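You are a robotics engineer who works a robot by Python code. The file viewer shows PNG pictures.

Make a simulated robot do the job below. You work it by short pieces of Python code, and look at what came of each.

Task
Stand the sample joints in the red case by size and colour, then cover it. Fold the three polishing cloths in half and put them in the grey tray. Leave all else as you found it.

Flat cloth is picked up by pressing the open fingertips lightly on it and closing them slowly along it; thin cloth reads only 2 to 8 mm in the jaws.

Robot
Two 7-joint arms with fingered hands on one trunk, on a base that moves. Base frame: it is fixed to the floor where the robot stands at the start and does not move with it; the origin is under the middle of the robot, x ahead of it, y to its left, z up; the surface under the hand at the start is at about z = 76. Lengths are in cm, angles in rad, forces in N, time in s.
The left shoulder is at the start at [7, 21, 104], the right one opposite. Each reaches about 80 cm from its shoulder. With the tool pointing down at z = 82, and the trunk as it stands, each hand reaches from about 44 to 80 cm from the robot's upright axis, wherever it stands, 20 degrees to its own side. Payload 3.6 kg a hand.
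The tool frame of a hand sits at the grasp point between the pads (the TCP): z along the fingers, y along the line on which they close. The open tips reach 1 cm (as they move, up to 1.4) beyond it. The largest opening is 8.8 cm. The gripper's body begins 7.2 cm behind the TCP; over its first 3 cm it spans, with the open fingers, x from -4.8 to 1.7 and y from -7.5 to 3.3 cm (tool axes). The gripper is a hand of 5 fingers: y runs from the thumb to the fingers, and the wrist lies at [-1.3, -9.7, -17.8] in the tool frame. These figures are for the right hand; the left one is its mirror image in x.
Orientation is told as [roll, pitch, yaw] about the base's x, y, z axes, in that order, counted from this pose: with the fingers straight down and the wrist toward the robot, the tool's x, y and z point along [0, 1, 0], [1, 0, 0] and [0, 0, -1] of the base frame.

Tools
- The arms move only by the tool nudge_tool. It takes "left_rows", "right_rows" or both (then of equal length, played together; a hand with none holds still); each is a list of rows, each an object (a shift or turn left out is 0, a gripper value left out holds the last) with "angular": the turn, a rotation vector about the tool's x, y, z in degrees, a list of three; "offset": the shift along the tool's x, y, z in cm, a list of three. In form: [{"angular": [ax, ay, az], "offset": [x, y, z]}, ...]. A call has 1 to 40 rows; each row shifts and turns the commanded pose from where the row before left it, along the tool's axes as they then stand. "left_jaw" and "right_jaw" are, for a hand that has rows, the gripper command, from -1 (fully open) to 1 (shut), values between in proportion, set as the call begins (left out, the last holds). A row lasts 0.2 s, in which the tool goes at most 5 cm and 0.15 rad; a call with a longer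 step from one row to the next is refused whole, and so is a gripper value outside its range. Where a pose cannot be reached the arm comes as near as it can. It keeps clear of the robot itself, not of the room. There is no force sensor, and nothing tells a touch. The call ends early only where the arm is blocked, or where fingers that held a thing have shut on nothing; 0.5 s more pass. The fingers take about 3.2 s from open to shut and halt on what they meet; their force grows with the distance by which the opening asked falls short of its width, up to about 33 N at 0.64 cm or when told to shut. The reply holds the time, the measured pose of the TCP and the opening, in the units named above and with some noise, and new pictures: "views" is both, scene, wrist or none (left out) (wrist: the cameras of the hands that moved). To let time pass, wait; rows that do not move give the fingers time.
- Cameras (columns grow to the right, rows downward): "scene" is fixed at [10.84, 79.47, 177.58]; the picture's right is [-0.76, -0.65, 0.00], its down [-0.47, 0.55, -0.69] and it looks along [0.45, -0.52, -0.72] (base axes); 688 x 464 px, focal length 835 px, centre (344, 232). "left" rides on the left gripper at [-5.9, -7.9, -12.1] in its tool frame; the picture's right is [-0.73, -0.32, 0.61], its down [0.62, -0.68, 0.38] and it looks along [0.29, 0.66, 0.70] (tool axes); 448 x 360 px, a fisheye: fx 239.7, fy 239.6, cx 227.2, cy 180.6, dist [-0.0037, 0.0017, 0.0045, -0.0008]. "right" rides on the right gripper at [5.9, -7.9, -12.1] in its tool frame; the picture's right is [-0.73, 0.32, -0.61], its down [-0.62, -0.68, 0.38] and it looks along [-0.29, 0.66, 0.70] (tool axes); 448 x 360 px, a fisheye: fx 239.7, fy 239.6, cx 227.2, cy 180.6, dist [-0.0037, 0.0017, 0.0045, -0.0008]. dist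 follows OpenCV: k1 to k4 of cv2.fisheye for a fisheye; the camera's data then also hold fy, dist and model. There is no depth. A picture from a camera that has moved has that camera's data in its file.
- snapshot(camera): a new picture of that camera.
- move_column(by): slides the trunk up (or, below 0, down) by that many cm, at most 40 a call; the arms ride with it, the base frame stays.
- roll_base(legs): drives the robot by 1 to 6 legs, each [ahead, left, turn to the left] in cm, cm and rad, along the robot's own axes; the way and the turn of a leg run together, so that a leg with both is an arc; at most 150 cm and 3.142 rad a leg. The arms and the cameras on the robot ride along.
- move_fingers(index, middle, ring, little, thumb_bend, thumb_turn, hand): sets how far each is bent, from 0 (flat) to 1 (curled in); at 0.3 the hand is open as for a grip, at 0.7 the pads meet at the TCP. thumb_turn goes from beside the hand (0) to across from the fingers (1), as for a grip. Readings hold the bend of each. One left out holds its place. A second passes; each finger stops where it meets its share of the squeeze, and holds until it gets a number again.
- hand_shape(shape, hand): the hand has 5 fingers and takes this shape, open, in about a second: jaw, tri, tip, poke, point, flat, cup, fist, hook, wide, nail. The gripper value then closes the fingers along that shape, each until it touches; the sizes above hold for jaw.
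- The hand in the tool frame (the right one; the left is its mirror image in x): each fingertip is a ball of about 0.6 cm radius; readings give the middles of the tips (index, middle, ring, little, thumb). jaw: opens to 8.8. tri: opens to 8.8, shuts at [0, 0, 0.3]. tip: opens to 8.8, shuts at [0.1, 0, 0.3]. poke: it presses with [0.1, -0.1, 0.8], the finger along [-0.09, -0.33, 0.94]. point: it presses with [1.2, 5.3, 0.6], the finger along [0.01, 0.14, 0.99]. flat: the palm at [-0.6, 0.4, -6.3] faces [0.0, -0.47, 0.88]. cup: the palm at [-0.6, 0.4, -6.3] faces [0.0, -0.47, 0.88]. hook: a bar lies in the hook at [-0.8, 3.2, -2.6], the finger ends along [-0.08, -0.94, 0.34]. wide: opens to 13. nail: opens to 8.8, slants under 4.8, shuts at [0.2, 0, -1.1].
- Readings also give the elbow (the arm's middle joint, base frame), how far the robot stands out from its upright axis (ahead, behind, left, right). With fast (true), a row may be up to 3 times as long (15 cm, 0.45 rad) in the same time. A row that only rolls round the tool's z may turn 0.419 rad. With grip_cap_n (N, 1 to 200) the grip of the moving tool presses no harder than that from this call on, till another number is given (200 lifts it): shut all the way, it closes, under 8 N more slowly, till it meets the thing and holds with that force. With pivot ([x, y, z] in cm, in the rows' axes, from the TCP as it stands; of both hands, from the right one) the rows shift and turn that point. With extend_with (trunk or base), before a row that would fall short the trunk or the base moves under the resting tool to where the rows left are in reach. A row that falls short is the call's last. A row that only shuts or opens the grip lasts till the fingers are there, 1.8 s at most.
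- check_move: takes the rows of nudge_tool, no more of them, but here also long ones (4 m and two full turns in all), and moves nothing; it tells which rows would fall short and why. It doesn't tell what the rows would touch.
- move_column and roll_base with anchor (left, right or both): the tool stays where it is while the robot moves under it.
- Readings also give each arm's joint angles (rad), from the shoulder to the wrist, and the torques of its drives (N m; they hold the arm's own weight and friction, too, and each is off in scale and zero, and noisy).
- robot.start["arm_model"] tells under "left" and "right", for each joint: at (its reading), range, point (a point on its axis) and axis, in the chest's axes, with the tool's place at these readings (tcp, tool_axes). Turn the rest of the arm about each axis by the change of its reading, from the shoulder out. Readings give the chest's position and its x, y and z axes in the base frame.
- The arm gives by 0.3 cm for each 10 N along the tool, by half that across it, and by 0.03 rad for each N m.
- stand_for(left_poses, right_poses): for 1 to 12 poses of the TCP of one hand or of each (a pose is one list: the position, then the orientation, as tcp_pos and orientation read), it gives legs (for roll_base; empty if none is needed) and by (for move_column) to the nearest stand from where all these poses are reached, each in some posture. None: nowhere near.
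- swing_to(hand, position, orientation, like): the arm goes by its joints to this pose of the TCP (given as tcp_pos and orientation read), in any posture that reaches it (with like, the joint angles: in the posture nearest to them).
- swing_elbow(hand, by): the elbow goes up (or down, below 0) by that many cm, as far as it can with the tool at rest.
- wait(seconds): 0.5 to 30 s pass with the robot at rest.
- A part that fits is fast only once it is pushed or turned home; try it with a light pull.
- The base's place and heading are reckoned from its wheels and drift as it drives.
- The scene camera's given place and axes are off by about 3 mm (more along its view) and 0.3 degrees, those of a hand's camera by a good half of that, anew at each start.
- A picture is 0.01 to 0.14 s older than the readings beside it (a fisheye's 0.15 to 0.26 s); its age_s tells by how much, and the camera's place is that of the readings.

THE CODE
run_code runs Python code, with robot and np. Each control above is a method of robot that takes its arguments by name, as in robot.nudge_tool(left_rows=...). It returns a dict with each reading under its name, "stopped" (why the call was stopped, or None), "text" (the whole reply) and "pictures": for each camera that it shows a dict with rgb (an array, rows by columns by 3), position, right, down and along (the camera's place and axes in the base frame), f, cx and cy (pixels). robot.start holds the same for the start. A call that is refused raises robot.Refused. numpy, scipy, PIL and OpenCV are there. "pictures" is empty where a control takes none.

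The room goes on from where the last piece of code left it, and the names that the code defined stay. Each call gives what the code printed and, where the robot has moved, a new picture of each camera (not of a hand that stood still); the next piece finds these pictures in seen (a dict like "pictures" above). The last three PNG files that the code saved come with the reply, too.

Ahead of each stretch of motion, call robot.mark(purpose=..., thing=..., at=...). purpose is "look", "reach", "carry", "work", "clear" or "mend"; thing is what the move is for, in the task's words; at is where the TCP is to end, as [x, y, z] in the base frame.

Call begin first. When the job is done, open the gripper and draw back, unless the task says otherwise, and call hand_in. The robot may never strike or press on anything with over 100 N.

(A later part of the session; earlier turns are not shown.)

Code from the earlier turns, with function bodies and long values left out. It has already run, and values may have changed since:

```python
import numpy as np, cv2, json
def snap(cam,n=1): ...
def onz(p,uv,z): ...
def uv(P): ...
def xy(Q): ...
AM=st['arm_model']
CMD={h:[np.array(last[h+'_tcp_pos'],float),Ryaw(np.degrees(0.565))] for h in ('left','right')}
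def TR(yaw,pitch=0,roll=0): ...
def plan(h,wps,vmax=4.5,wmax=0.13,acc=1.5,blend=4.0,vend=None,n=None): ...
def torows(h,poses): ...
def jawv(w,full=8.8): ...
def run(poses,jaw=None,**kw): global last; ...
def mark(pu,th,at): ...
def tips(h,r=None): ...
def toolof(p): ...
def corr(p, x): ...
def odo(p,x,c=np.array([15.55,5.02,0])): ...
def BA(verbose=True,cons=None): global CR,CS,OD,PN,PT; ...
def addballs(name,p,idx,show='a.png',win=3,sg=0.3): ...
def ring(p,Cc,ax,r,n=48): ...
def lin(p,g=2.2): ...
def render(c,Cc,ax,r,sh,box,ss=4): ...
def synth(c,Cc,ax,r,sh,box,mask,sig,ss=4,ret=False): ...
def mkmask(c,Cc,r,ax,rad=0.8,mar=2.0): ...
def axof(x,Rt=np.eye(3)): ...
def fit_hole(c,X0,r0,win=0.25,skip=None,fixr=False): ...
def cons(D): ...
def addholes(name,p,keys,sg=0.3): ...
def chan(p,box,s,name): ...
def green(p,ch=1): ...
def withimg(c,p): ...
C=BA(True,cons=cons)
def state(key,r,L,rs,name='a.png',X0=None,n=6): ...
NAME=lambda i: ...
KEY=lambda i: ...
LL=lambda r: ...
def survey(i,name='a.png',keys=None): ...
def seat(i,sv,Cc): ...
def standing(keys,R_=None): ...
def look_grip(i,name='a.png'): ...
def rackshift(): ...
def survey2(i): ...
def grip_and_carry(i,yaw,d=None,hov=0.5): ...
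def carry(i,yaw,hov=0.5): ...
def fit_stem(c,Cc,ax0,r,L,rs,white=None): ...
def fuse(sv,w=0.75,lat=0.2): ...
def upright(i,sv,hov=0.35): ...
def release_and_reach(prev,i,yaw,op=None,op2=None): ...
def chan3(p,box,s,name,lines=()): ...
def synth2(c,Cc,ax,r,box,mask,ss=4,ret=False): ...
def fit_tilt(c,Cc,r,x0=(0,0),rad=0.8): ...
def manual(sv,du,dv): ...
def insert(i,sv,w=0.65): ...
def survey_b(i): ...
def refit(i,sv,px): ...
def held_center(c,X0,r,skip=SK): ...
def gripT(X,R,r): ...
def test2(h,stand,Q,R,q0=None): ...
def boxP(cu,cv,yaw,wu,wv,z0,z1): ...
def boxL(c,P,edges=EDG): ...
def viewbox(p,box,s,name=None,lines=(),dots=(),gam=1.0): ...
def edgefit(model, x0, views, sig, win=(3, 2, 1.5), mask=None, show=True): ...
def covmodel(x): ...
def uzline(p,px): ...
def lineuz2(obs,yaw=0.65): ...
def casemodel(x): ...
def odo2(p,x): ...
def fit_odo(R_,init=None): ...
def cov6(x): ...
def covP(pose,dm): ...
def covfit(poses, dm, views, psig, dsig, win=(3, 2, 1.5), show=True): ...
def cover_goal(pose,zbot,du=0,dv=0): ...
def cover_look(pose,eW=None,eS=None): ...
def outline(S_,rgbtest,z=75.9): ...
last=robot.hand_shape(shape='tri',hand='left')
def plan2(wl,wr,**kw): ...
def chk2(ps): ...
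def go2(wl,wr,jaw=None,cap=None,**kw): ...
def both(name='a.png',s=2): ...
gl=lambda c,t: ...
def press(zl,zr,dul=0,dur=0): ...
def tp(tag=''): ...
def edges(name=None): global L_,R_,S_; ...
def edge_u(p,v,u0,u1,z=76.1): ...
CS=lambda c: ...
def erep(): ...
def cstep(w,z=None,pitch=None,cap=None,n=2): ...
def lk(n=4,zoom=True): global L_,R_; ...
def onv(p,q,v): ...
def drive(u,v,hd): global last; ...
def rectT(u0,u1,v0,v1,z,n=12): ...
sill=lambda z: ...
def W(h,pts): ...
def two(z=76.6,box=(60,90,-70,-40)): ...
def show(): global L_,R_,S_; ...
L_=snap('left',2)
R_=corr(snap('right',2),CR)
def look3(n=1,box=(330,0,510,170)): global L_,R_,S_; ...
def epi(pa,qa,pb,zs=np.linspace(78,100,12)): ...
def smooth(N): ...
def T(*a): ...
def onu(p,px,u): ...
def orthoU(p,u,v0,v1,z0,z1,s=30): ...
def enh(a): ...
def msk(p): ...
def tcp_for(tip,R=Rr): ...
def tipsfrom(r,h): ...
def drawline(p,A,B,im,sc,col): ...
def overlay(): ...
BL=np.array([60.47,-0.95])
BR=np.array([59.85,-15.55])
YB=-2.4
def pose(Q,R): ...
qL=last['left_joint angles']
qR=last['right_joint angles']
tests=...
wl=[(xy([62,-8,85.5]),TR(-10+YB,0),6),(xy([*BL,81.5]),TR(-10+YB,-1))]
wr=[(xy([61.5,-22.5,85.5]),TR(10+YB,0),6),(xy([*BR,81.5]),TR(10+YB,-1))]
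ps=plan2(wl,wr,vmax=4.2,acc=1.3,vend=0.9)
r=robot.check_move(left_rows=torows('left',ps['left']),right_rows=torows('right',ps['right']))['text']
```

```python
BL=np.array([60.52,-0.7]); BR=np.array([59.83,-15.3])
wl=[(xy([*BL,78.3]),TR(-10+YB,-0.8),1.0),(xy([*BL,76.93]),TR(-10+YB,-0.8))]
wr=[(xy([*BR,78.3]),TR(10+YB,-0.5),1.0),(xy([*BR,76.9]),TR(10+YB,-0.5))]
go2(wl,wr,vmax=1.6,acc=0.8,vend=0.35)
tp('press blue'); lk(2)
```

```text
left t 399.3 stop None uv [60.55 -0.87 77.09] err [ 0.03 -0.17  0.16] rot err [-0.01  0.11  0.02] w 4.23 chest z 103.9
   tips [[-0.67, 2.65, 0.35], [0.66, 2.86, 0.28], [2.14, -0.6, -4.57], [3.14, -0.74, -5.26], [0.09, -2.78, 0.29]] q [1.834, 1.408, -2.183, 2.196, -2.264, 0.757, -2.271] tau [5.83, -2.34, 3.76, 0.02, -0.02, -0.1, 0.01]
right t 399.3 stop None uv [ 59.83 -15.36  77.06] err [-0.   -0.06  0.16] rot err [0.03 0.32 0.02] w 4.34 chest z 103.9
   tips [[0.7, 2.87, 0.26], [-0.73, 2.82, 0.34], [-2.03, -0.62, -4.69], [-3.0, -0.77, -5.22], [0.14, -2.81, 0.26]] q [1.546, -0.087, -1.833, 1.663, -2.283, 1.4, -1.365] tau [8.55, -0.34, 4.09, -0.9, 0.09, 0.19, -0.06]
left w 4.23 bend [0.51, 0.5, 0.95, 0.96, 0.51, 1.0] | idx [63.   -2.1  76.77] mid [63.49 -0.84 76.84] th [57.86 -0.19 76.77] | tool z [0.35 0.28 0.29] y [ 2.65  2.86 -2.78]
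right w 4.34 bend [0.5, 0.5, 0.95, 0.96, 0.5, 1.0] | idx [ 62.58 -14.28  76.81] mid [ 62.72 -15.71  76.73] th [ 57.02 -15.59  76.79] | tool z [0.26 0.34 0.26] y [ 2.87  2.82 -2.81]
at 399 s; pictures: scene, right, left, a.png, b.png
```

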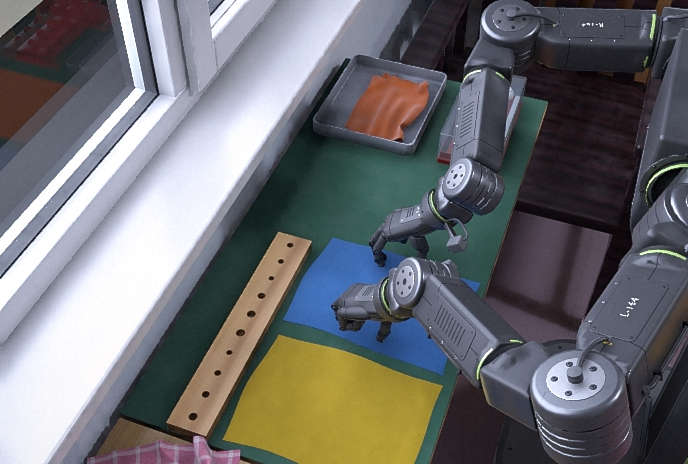

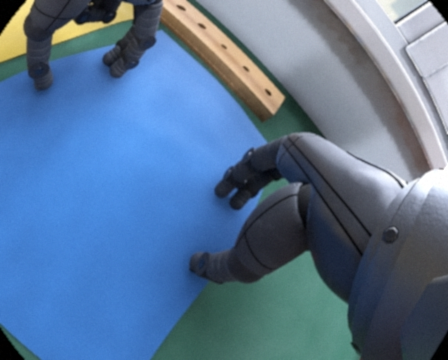

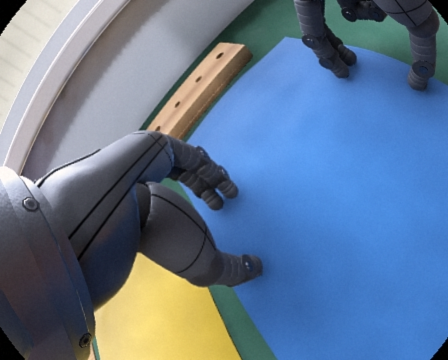

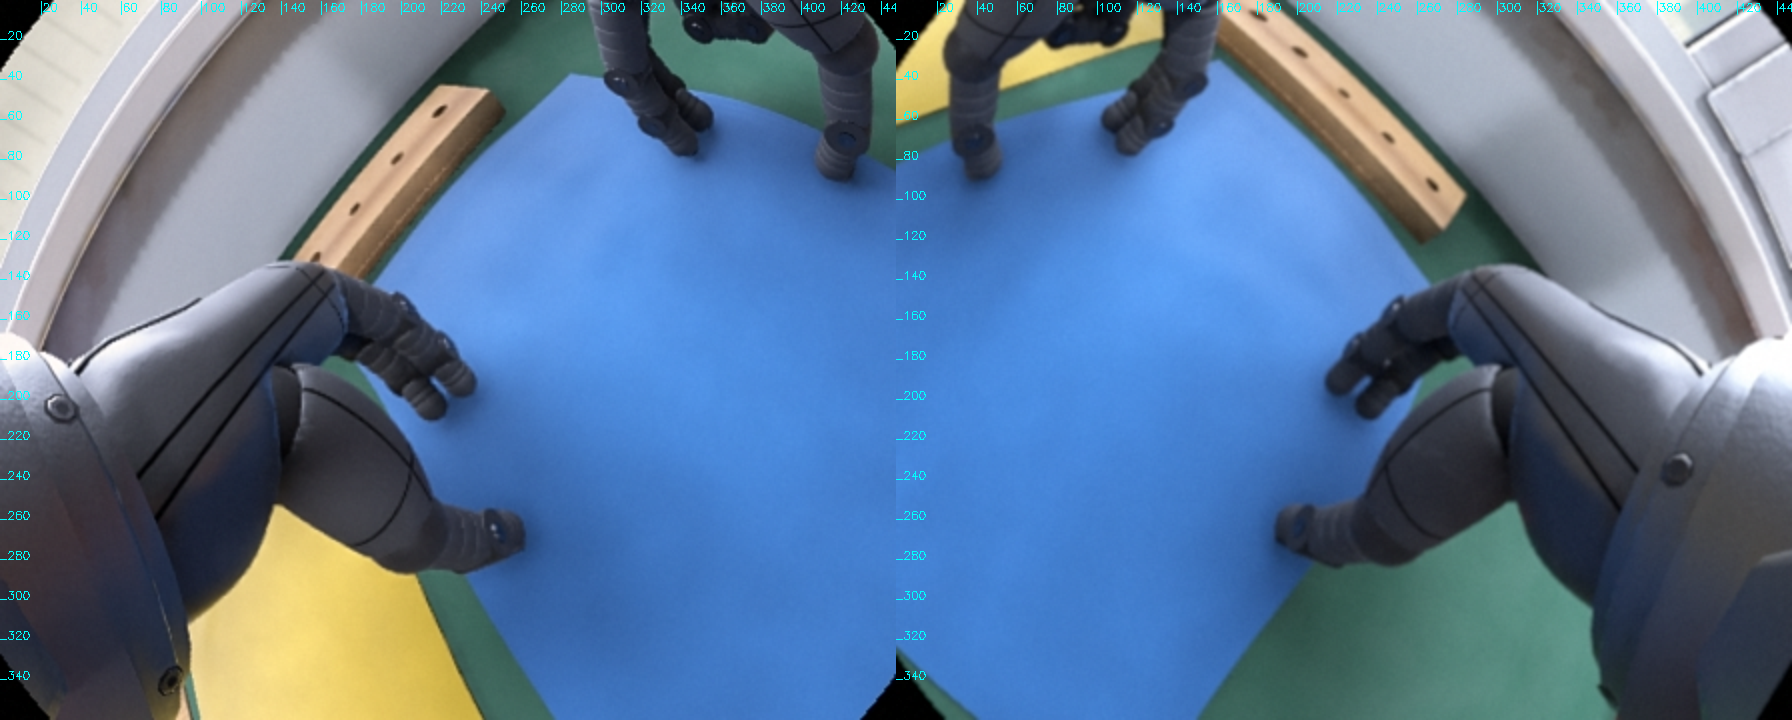

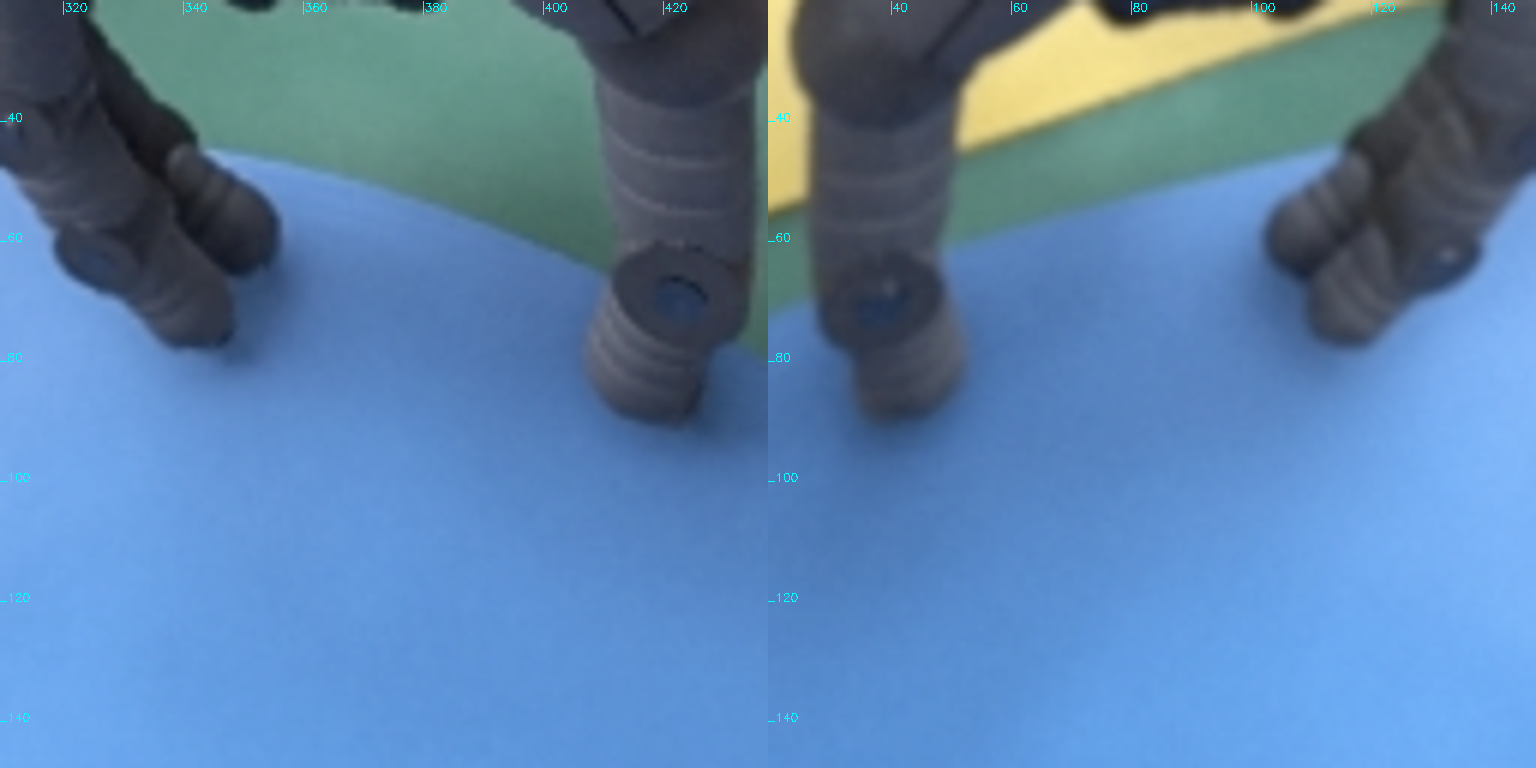

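```python
cstep(0,{'left':76.95,'right':76.92},cap=6,n=8); lk(1); two(76.05,(44,78,-22,6))
S_=withimg(C['S'],snap('scene',1))
```

```text
left t 403.4 stop None uv [60.54 -0.85 77.  ] err [ 0.02 -0.15  0.05] rot err [-0.13  0.1   0.08] w 0.14 chest z 103.88
   tips [[-0.62, -0.27, 0.09], [0.75, -0.01, 0.18], [2.11, -0.41, -5.46], [3.18, -0.48, -5.9], [0.03, -1.12, 0.13]] q [1.833, 1.41, -2.183, 2.197, -2.267, 0.757, -2.267] tau [7.01, -2.04, 4.76, 0.02, -0.3, -0.35, 0.05]
right t 403.4 stop None uv [ 59.85 -15.39  76.98] err [ 0.02 -0.09  0.06] rot err [-0.05  0.34 -0.1 ] w 1.01 chest z 103.88
   tips [[0.63, 0.91, 0.25], [-0.82, 0.24, 0.16], [-2.04, -0.36, -5.48], [-3.13, -0.4, -6.07], [0.0, -1.02, 0.06]] q [1.546, -0.087, -1.834, 1.663, -2.283, 1.4, -1.365] tau [9.05, -1.27, 5.21, -0.52, -0.15, 0.03, -0.01]
left w 0.14 bend [0.72, 0.72, 1.0, 1.0, 0.64, 1.0] | idx [60.15 -1.4  76.91] mid [60.69 -0.11 76.82] th [59.45 -0.58 76.86] | tool z [0.09 0.18 0.13] y [-0.27 -0.01 -1.12]
right w 1.01 bend [0.69, 0.71, 1.0, 1.0, 0.64, 1.0] | idx [ 60.67 -14.64  76.73] mid [ 60.19 -16.17  76.82] th [ 58.84 -15.52  76.92] | tool z [0.25 0.16 0.06] y [ 0.91  0.24 -1.02]
at 403 s; pictures: scene, right, left, a.png, b.png, c.png
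```

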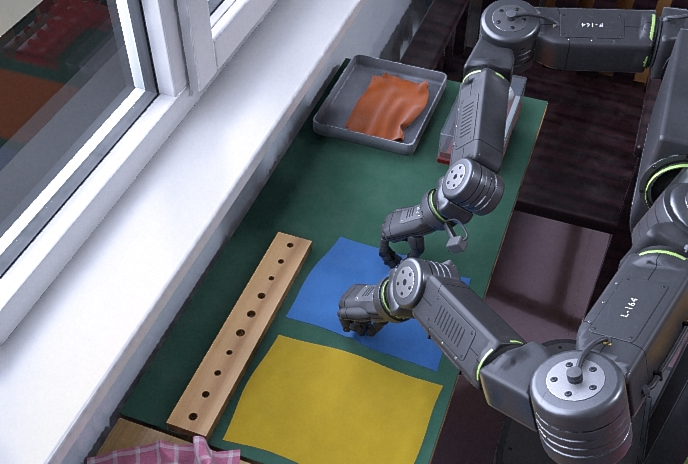

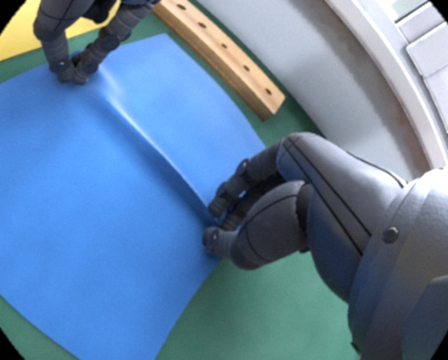

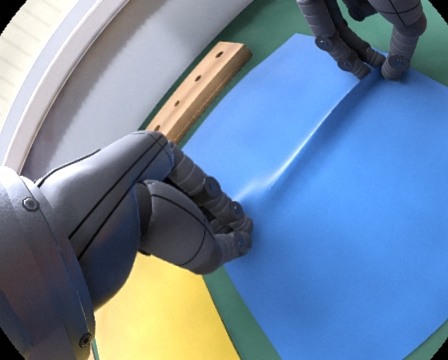

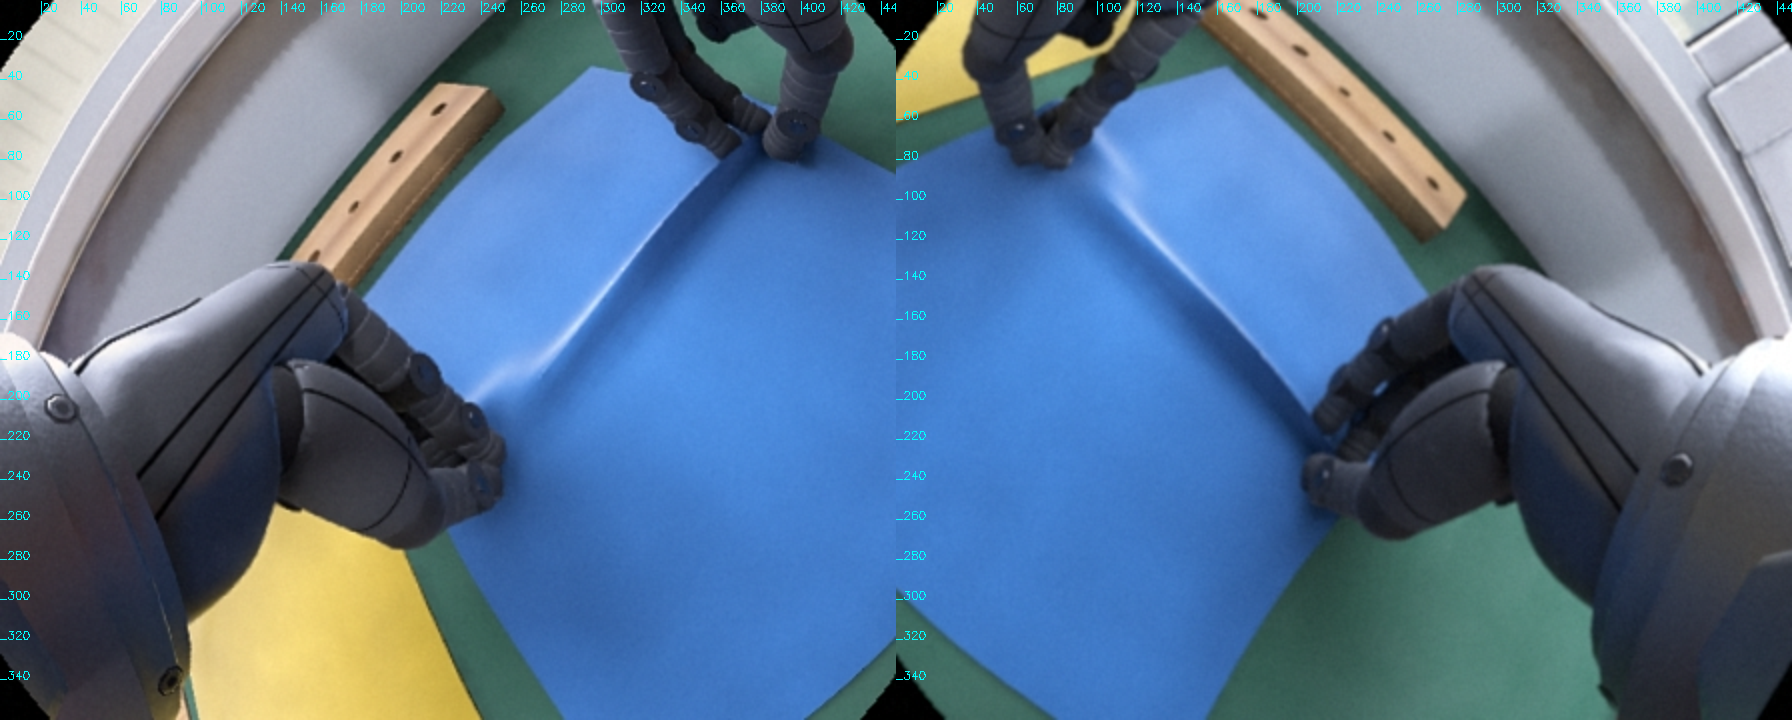

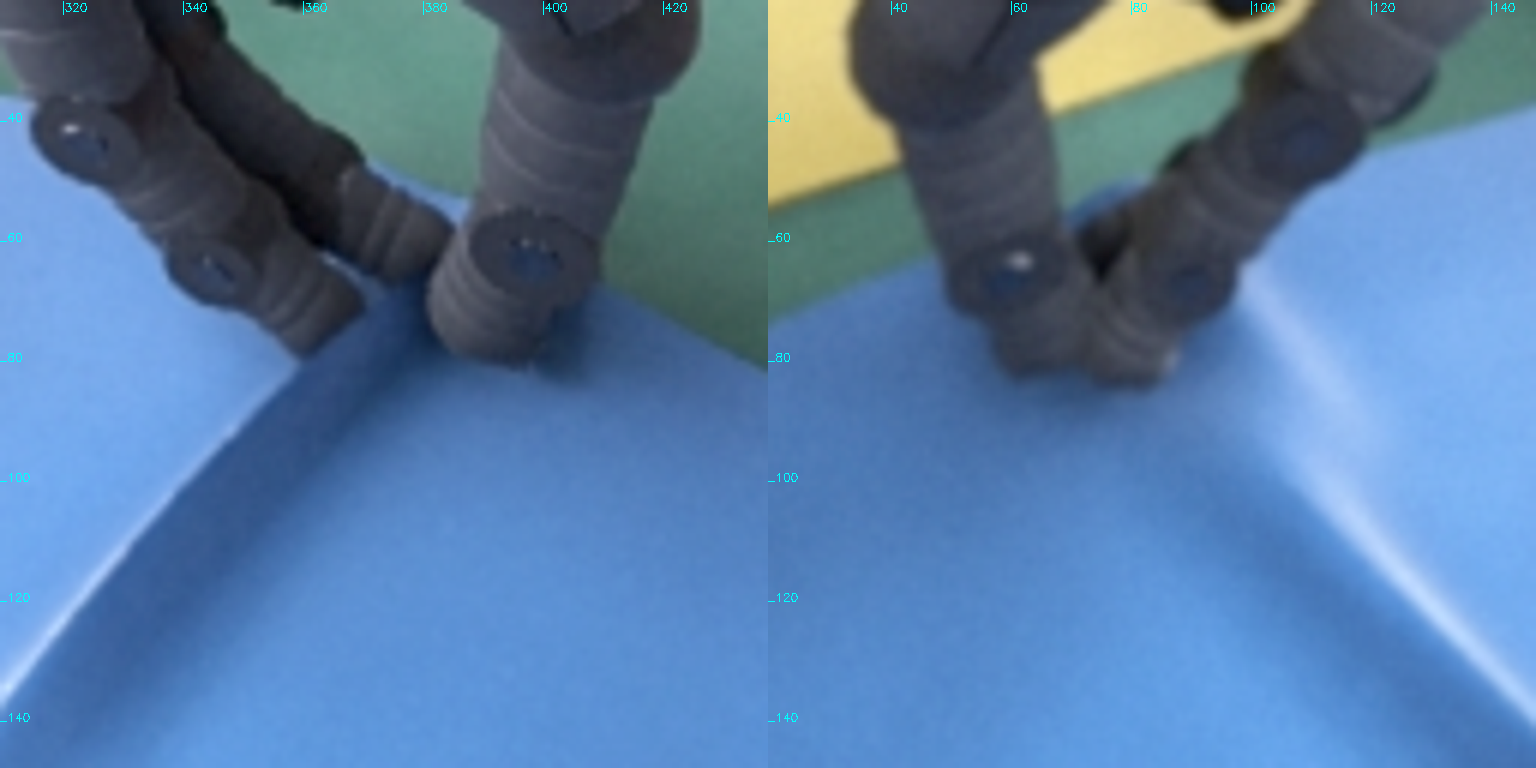

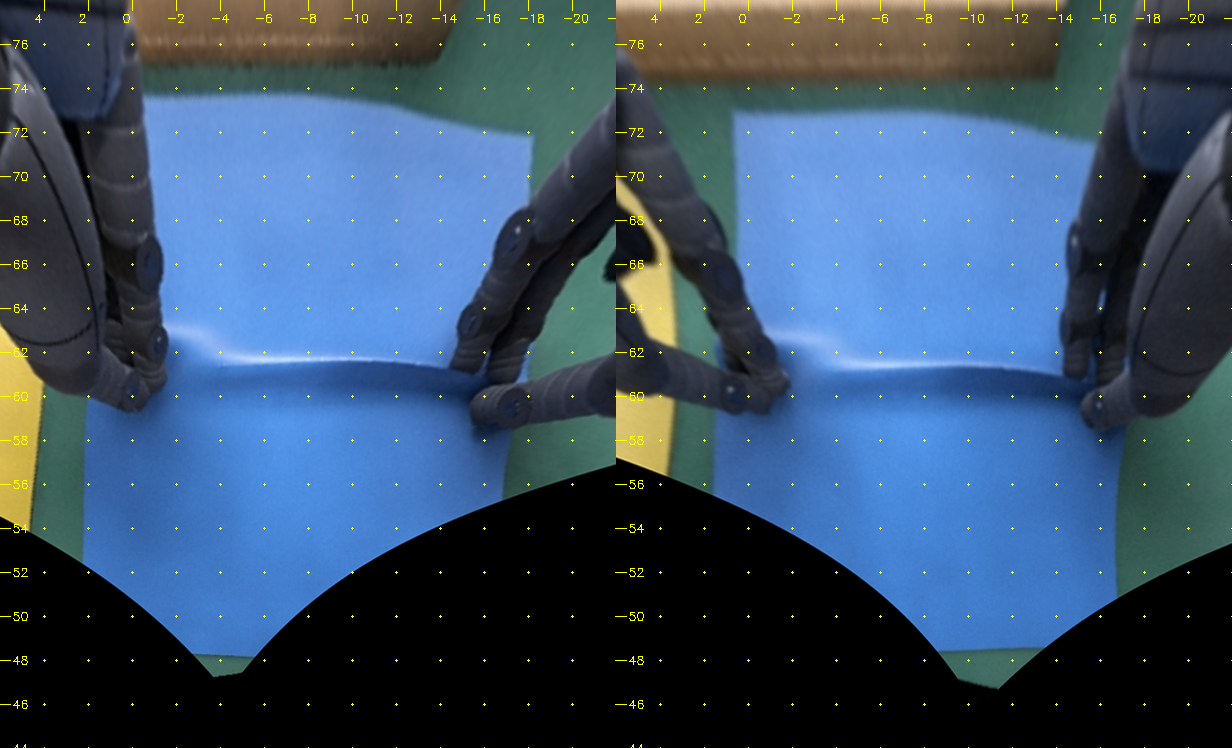

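```python
mark('mend','blue polishing cloth',xy([61.3,-0.7,77]))
go2([(CMD['left'][0]+[0,0,1.5],None)],[(CMD['right'][0]+[0,0,1.5],None)],vmax=0.8,acc=0.5)
tp('lift blue'); lk(1)
```

```text
left t 404.8 stop None uv [60.59 -0.78 78.47] err [ 0.07 -0.08  0.02] rot err [-0.11 -0.02  0.08] w 0.14 chest z 103.88
   tips [[-0.75, -0.02, 0.34], [0.75, -0.11, 0.18], [2.11, -0.41, -5.46], [3.18, -0.48, -5.9], [0.04, -0.9, 0.14]] q [1.862, 1.428, -2.159, 2.211, -2.21, 0.791, -2.311] tau [6.54, -2.24, 4.91, -0.04, -0.31, -0.37, 0.05]
right t 404.8 stop None uv [ 59.8  -15.38  78.42] err [-0.03 -0.08 -0.  ] rot err [ 0.    0.37 -0.1 ] w 0.66 chest z 103.88
   tips [[0.67, 0.9, 0.22], [-0.75, 0.24, 0.29], [-2.04, -0.36, -5.48], [-3.13, -0.4, -6.07], [0.1, -0.95, 0.1]] q [1.571, -0.082, -1.81, 1.681, -2.257, 1.417, -1.372] tau [10.16, -0.38, 6.81, -0.55, -0.45, 0.03, -0.01]
left w 0.14 bend [0.71, 0.72, 1.0, 1.0, 0.65, 1.0] | idx [60.41 -1.51 78.13] mid [60.64 -0.02 78.29] th [59.72 -0.55 78.32] | tool z [0.34 0.18 0.14] y [-0.02 -0.11 -0.9 ]
right w 0.66 bend [0.69, 0.71, 1.0, 1.0, 0.65, 1.0] | idx [ 60.6 -14.6  78.2] mid [ 60.13 -16.09  78.13] th [ 58.84 -15.4   78.32] | tool z [0.22 0.29 0.1 ] y [ 0.9   0.24 -0.95]
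at 405 s; pictures: scene, right, left, a.png, b.png
```

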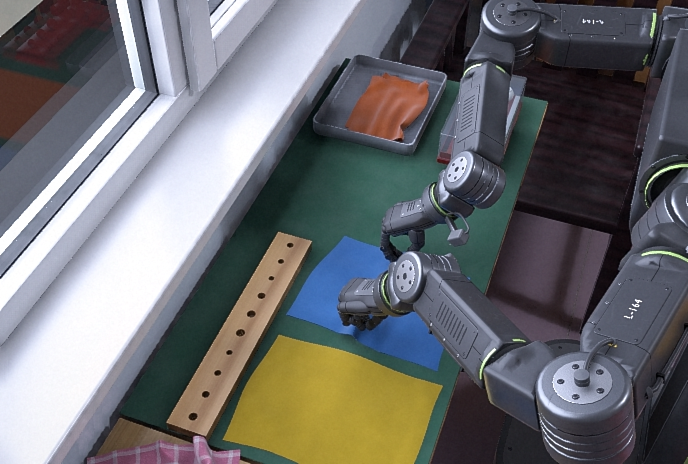

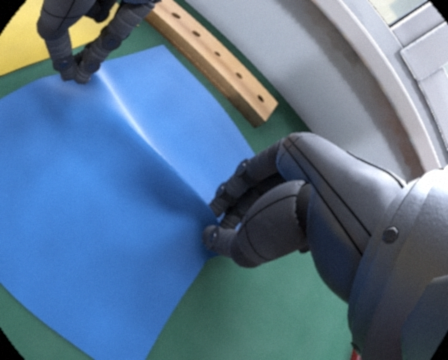

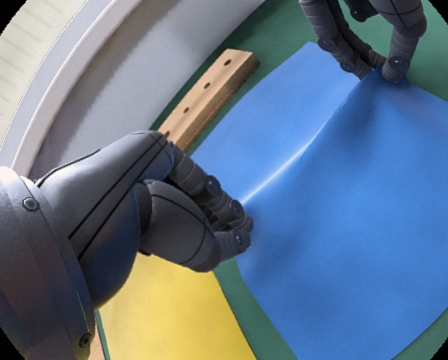

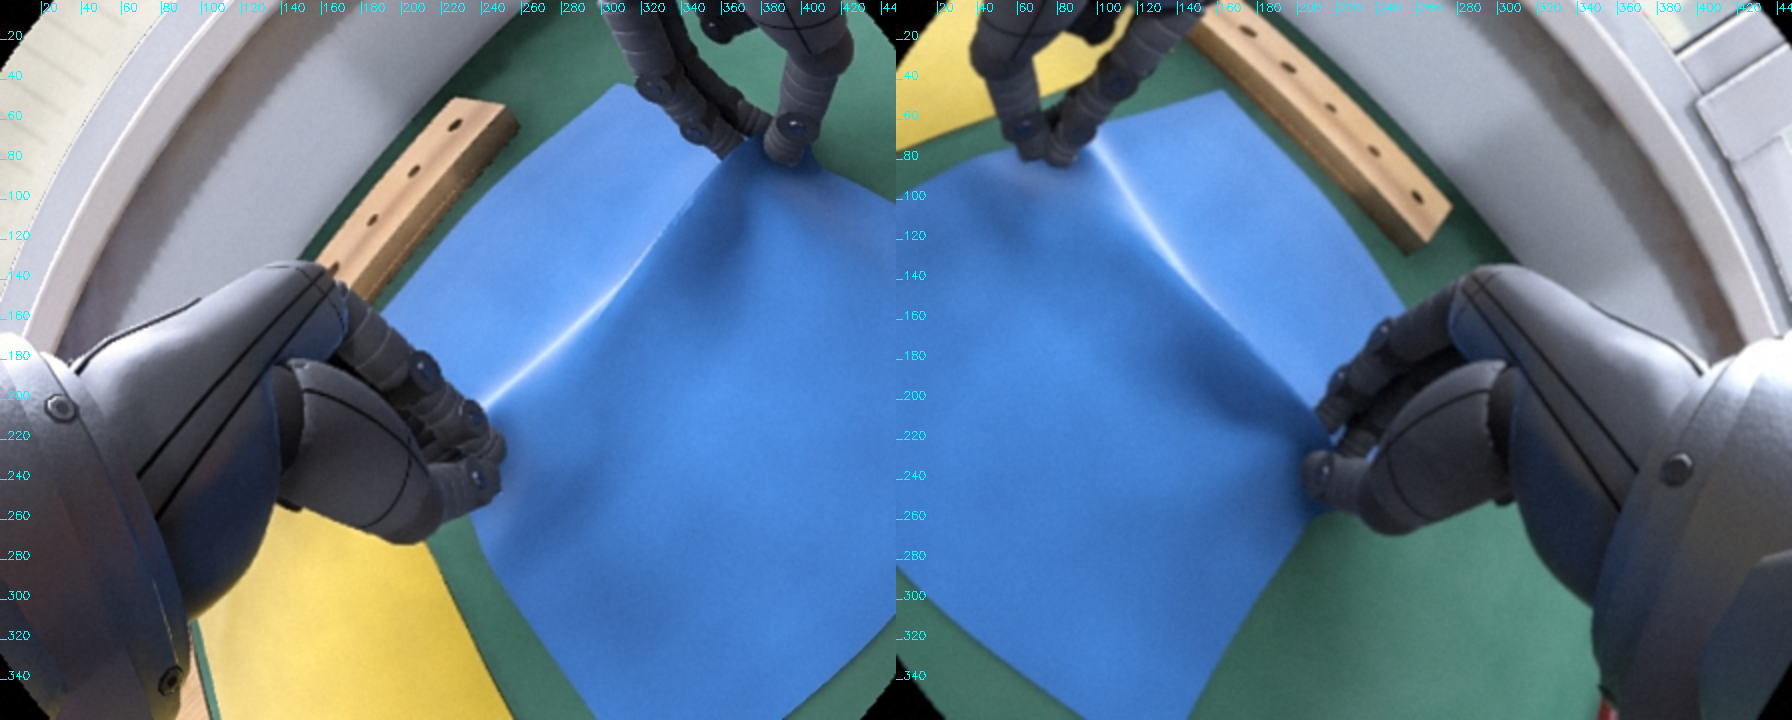

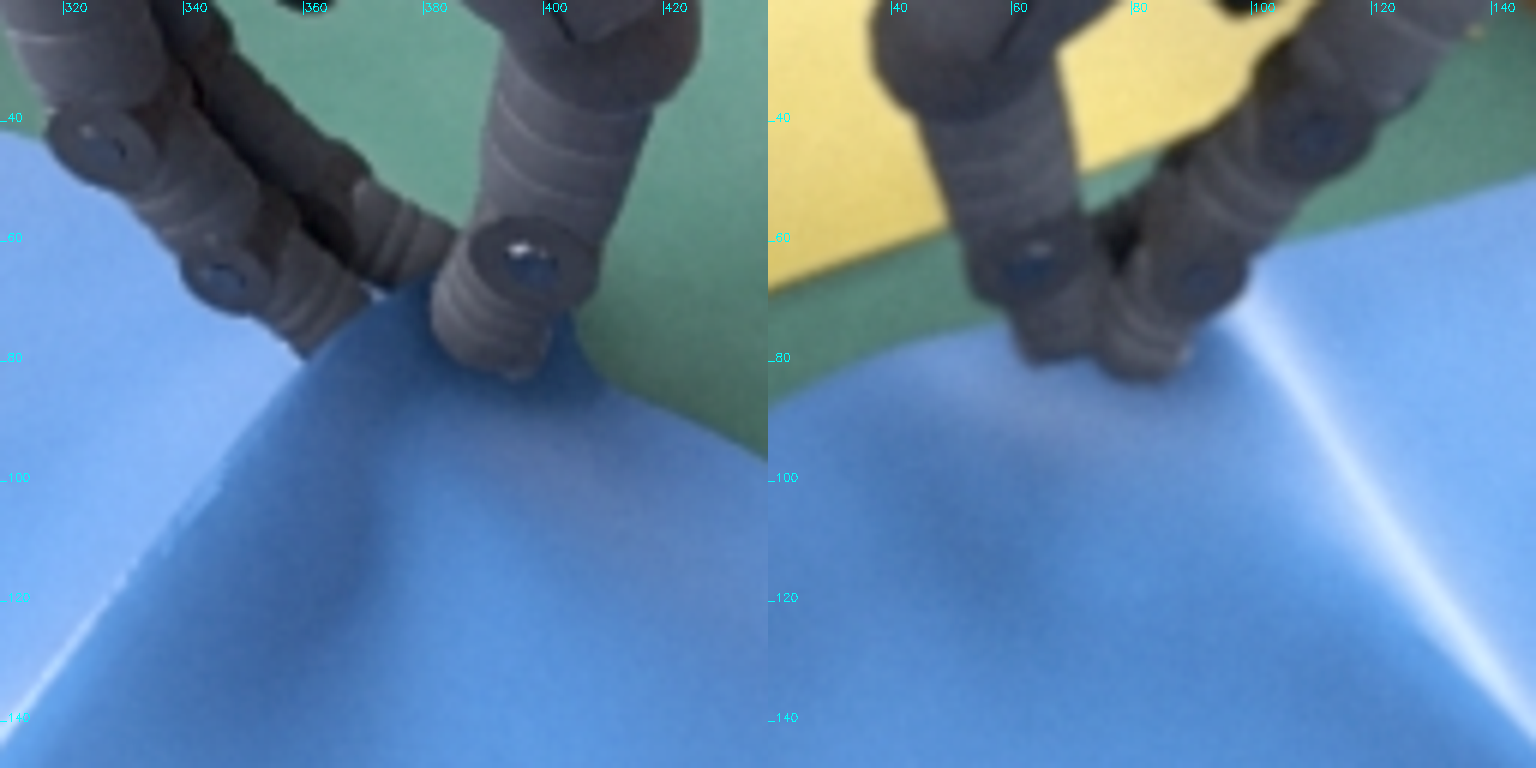

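```python
mark('carry','blue polishing cloth',xy([70,-46,93]))
go2([(CMD['left'][0]+[0,0,2.2],None)],[(CMD['right'][0]+[0,0,2.2],None)],vmax=0.9,acc=0.6)
tp('lift blue'); lk(1); S_=withimg(C['S'],snap('scene',1)); viewbox(S_,(270,220,490,390),5,'s.png')
```

```text
left t 406.1 stop None uv [60.56 -0.81 80.65] err [ 0.04 -0.11 -0.  ] rot err [ 0.   -0.    0.08] w 0.07 chest z 104.02
   tips [[-0.58, -0.17, 0.15], [0.63, 0.01, 0.25], [2.07, -0.5, -5.12], [2.95, -0.61, -5.55], [-0.02, -1.13, 0.2]] q [1.902, 1.445, -2.126, 2.231, -2.138, 0.843, -2.358] tau [6.94, -2.69, 5.23, -0.06, -0.27, -0.36, 0.06]
right t 406.1 stop None uv [ 59.83 -15.39  80.58] err [ 0.   -0.09 -0.04] rot err [ 0.    0.37 -0.1 ] w 0.56 chest z 104.02
   tips [[0.67, 0.77, 0.18], [-0.73, 0.11, 0.35], [-2.04, -0.36, -5.48], [-3.13, -0.4, -6.07], [0.1, -0.95, 0.1]] q [1.628, -0.079, -1.796, 1.695, -2.201, 1.419, -1.375] tau [10.52, -0.86, 6.82, -1.46, -0.41, 0.08, -0.06]
left w 0.07 bend [0.71, 0.72, 0.99, 1.0, 0.65, 1.0] | idx [60.28 -1.34 80.5 ] mid [60.71 -0.2  80.4 ] th [59.46 -0.59 80.43] | tool z [0.15 0.25 0.2 ] y [-0.17  0.01 -1.13]
right w 0.56 bend [0.69, 0.71, 1.0, 1.0, 0.65, 1.0] | idx [ 60.51 -14.63  80.4 ] mid [ 60.04 -16.1   80.23] th [ 58.88 -15.42  80.48] | tool z [0.18 0.35 0.1 ] y [ 0.77  0.11 -0.95]
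at 406 s; pictures: scene, right, left, a.png, b.png, s.png
```

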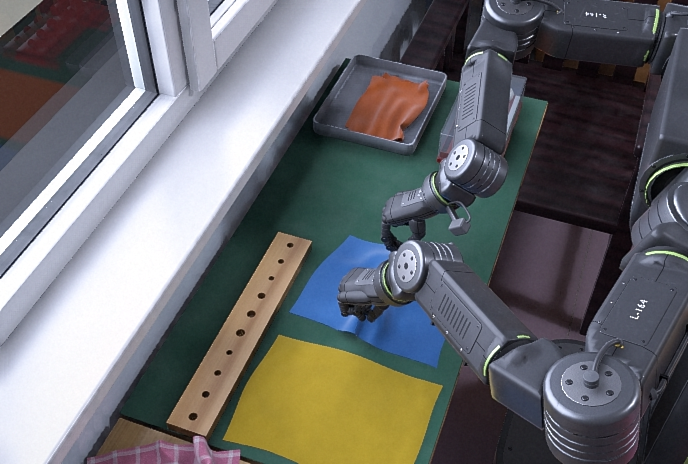

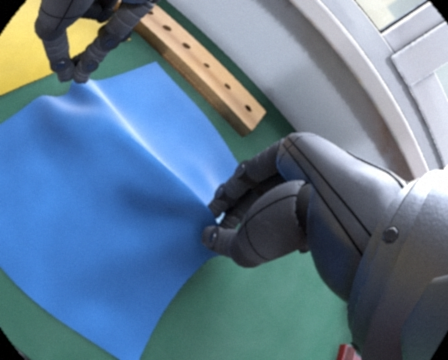

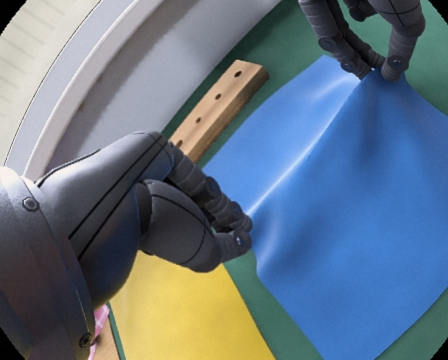

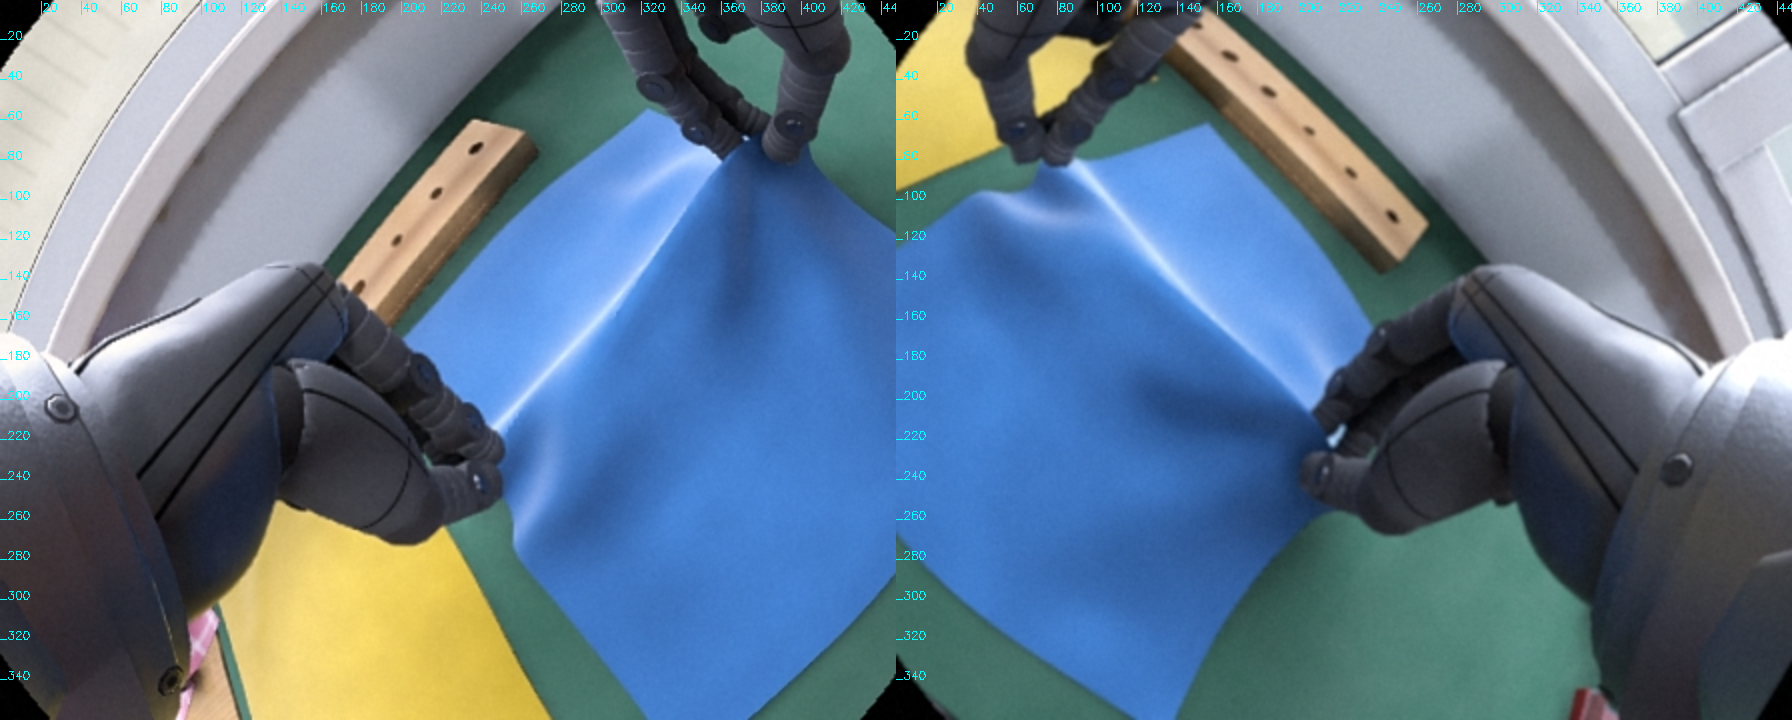

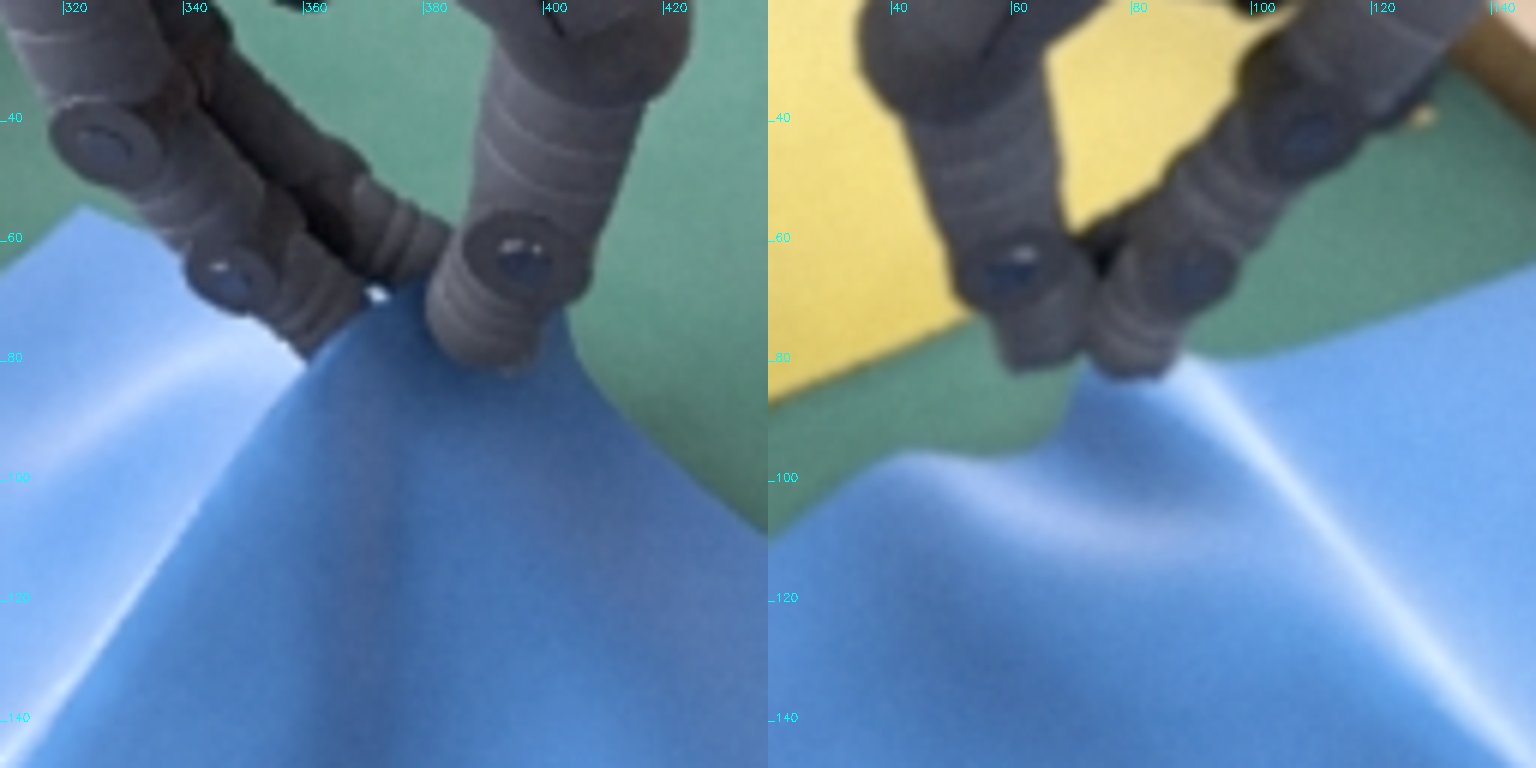

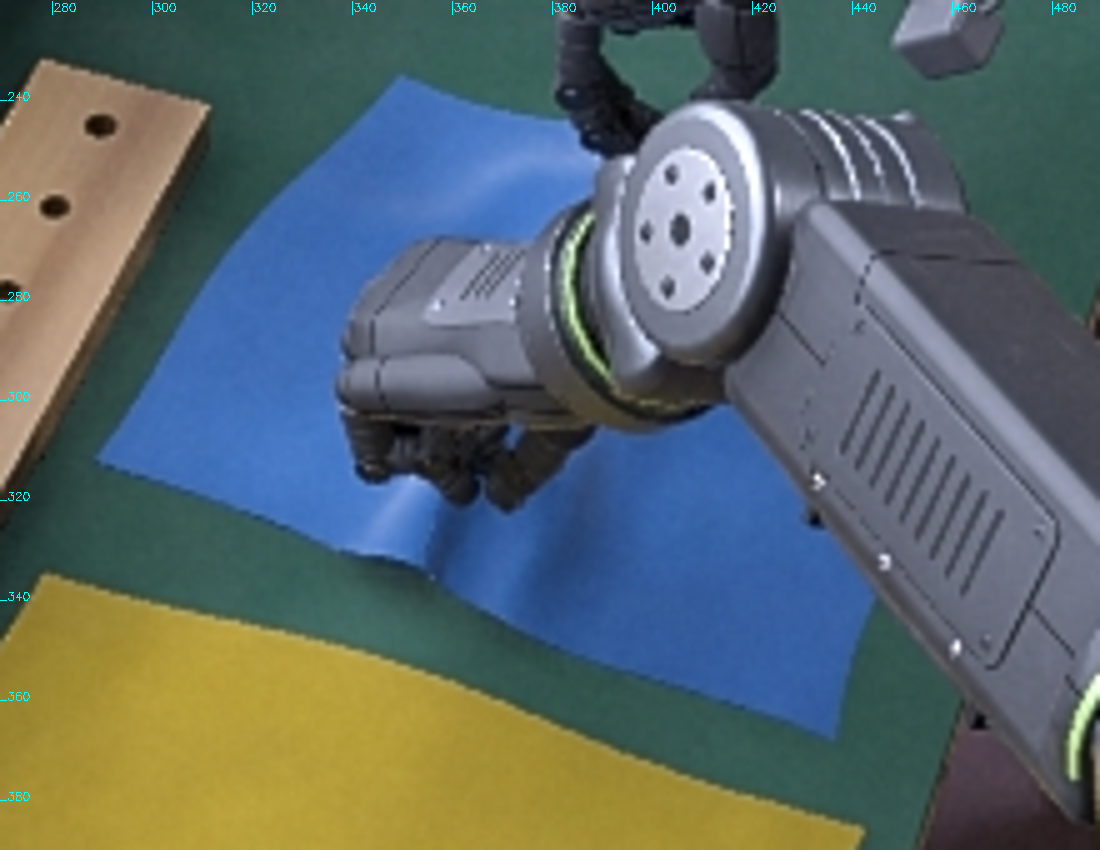

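```python
two(76.05,(44,78,-22,6))
for px in [(436.5,368),(288.5,312),(349.5,235)]: print(px,np.round(uv(onz(S_,px,76.0)),2))
for px in [(330,326.5),(338,330),(345,331),(350,331.5),(355,334),(360,339),(366,342),(372,346),(380,350)]: print(px,np.round(onv(S_,px,0.7),2))
T((R_,(41,95)),(L_,(257,274)))
viewbox(S_,(320,305,400,360),12,'s.png')
```

```text
(436.5, 368) [48.78  1.32 76.  ]
(288.5, 312) [73.07 -0.44 76.  ]
(349.5, 235) [ 70.05 -19.15  76.  ]
(330, 326.5) [65.72  0.7  77.2 ]
(338, 330) [64.43  0.7  76.94]
(345, 331) [63.31  0.7  77.23]
(350, 331.5) [62.51  0.7  77.49]
(355, 334) [61.71  0.7  77.25]
(360, 339) [60.91  0.7  76.4 ]
(366, 342) [59.94  0.7  76.11]
(372, 346) [58.98  0.7  75.58]
(380, 350) [57.69  0.7  75.2 ]
[59.56  2.11 75.39] ([array([ 0.6, -0.6]), array([0.6, 0.6])],)
at 406 s; pictures: c.png, s.png
```

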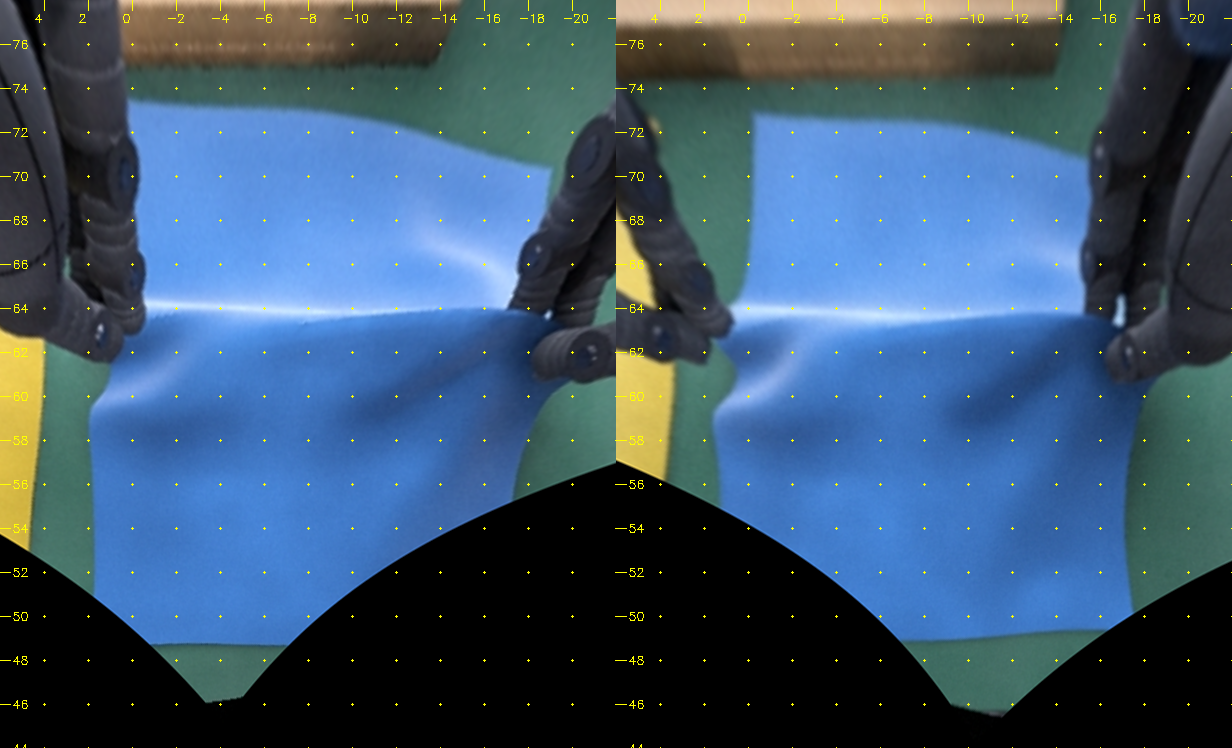

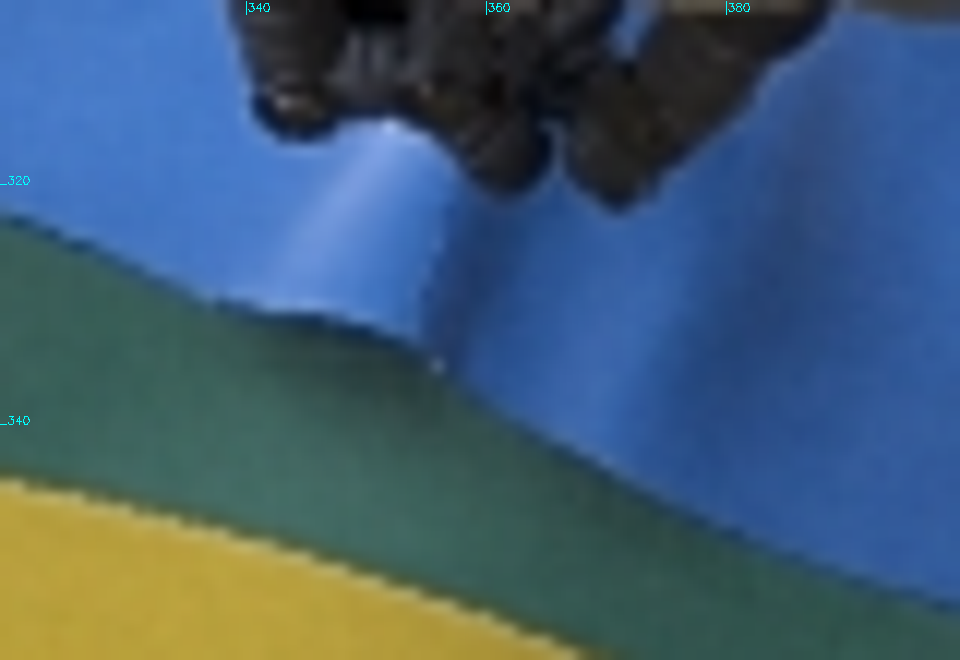

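```python
Pl=[60.7,-1.0]
mark('mend','blue polishing cloth',xy([*Pl,77]))
ps=plan('left',[(xy([*Pl,79.2]),TR(-12,0))],n=7,vmax=0.5)
sv=list(CMD['left']); CMD['left']=list(ps[-1])
ps+=plan('left',[(xy([*Pl,76.87]),TR(-12,0))],vmax=0.7,acc=0.4,vend=0.3); CMD['left']=sv
run({'left':ps},jawv(4.8)); tp('press blue L'); lk(1)
```

```text
left t 408.8 stop None uv [60.7  -1.18 77.08] err [-0.   -0.18  0.21] rot err [ 0.02 -0.11  0.19] w 4.9 chest z 104.03
   tips [[-0.68, 3.0, 0.44], [0.68, 3.02, 0.33], [2.01, -0.61, -4.74], [3.06, -0.74, -5.23], [-0.04, -3.09, 0.28]] q [1.803, 1.393, -2.152, 2.194, -2.264, 0.777, -2.25] tau [4.73, -1.93, 3.49, 0.05, -0.1, -0.09, 0.06]
left w 4.9 bend [0.48, 0.49, 0.95, 0.96, 0.47, 1.0] | idx [63.49 -2.46 76.65] mid [63.79 -1.13 76.76] th [57.66 -0.59 76.79] | tool z [0.44 0.33 0.28] y [ 3.    3.02 -3.09]
right w 0.56 bend [0.69, 0.71, 1.0, 1.0, 0.65, 1.0] | idx [ 60.48 -14.62  80.45] mid [ 60.01 -16.09  80.27] th [ 58.85 -15.41  80.52] | tool z [0.18 0.35 0.1 ] y [ 0.77  0.11 -0.95]
at 409 s; pictures: scene, left, a.png, b.png
```

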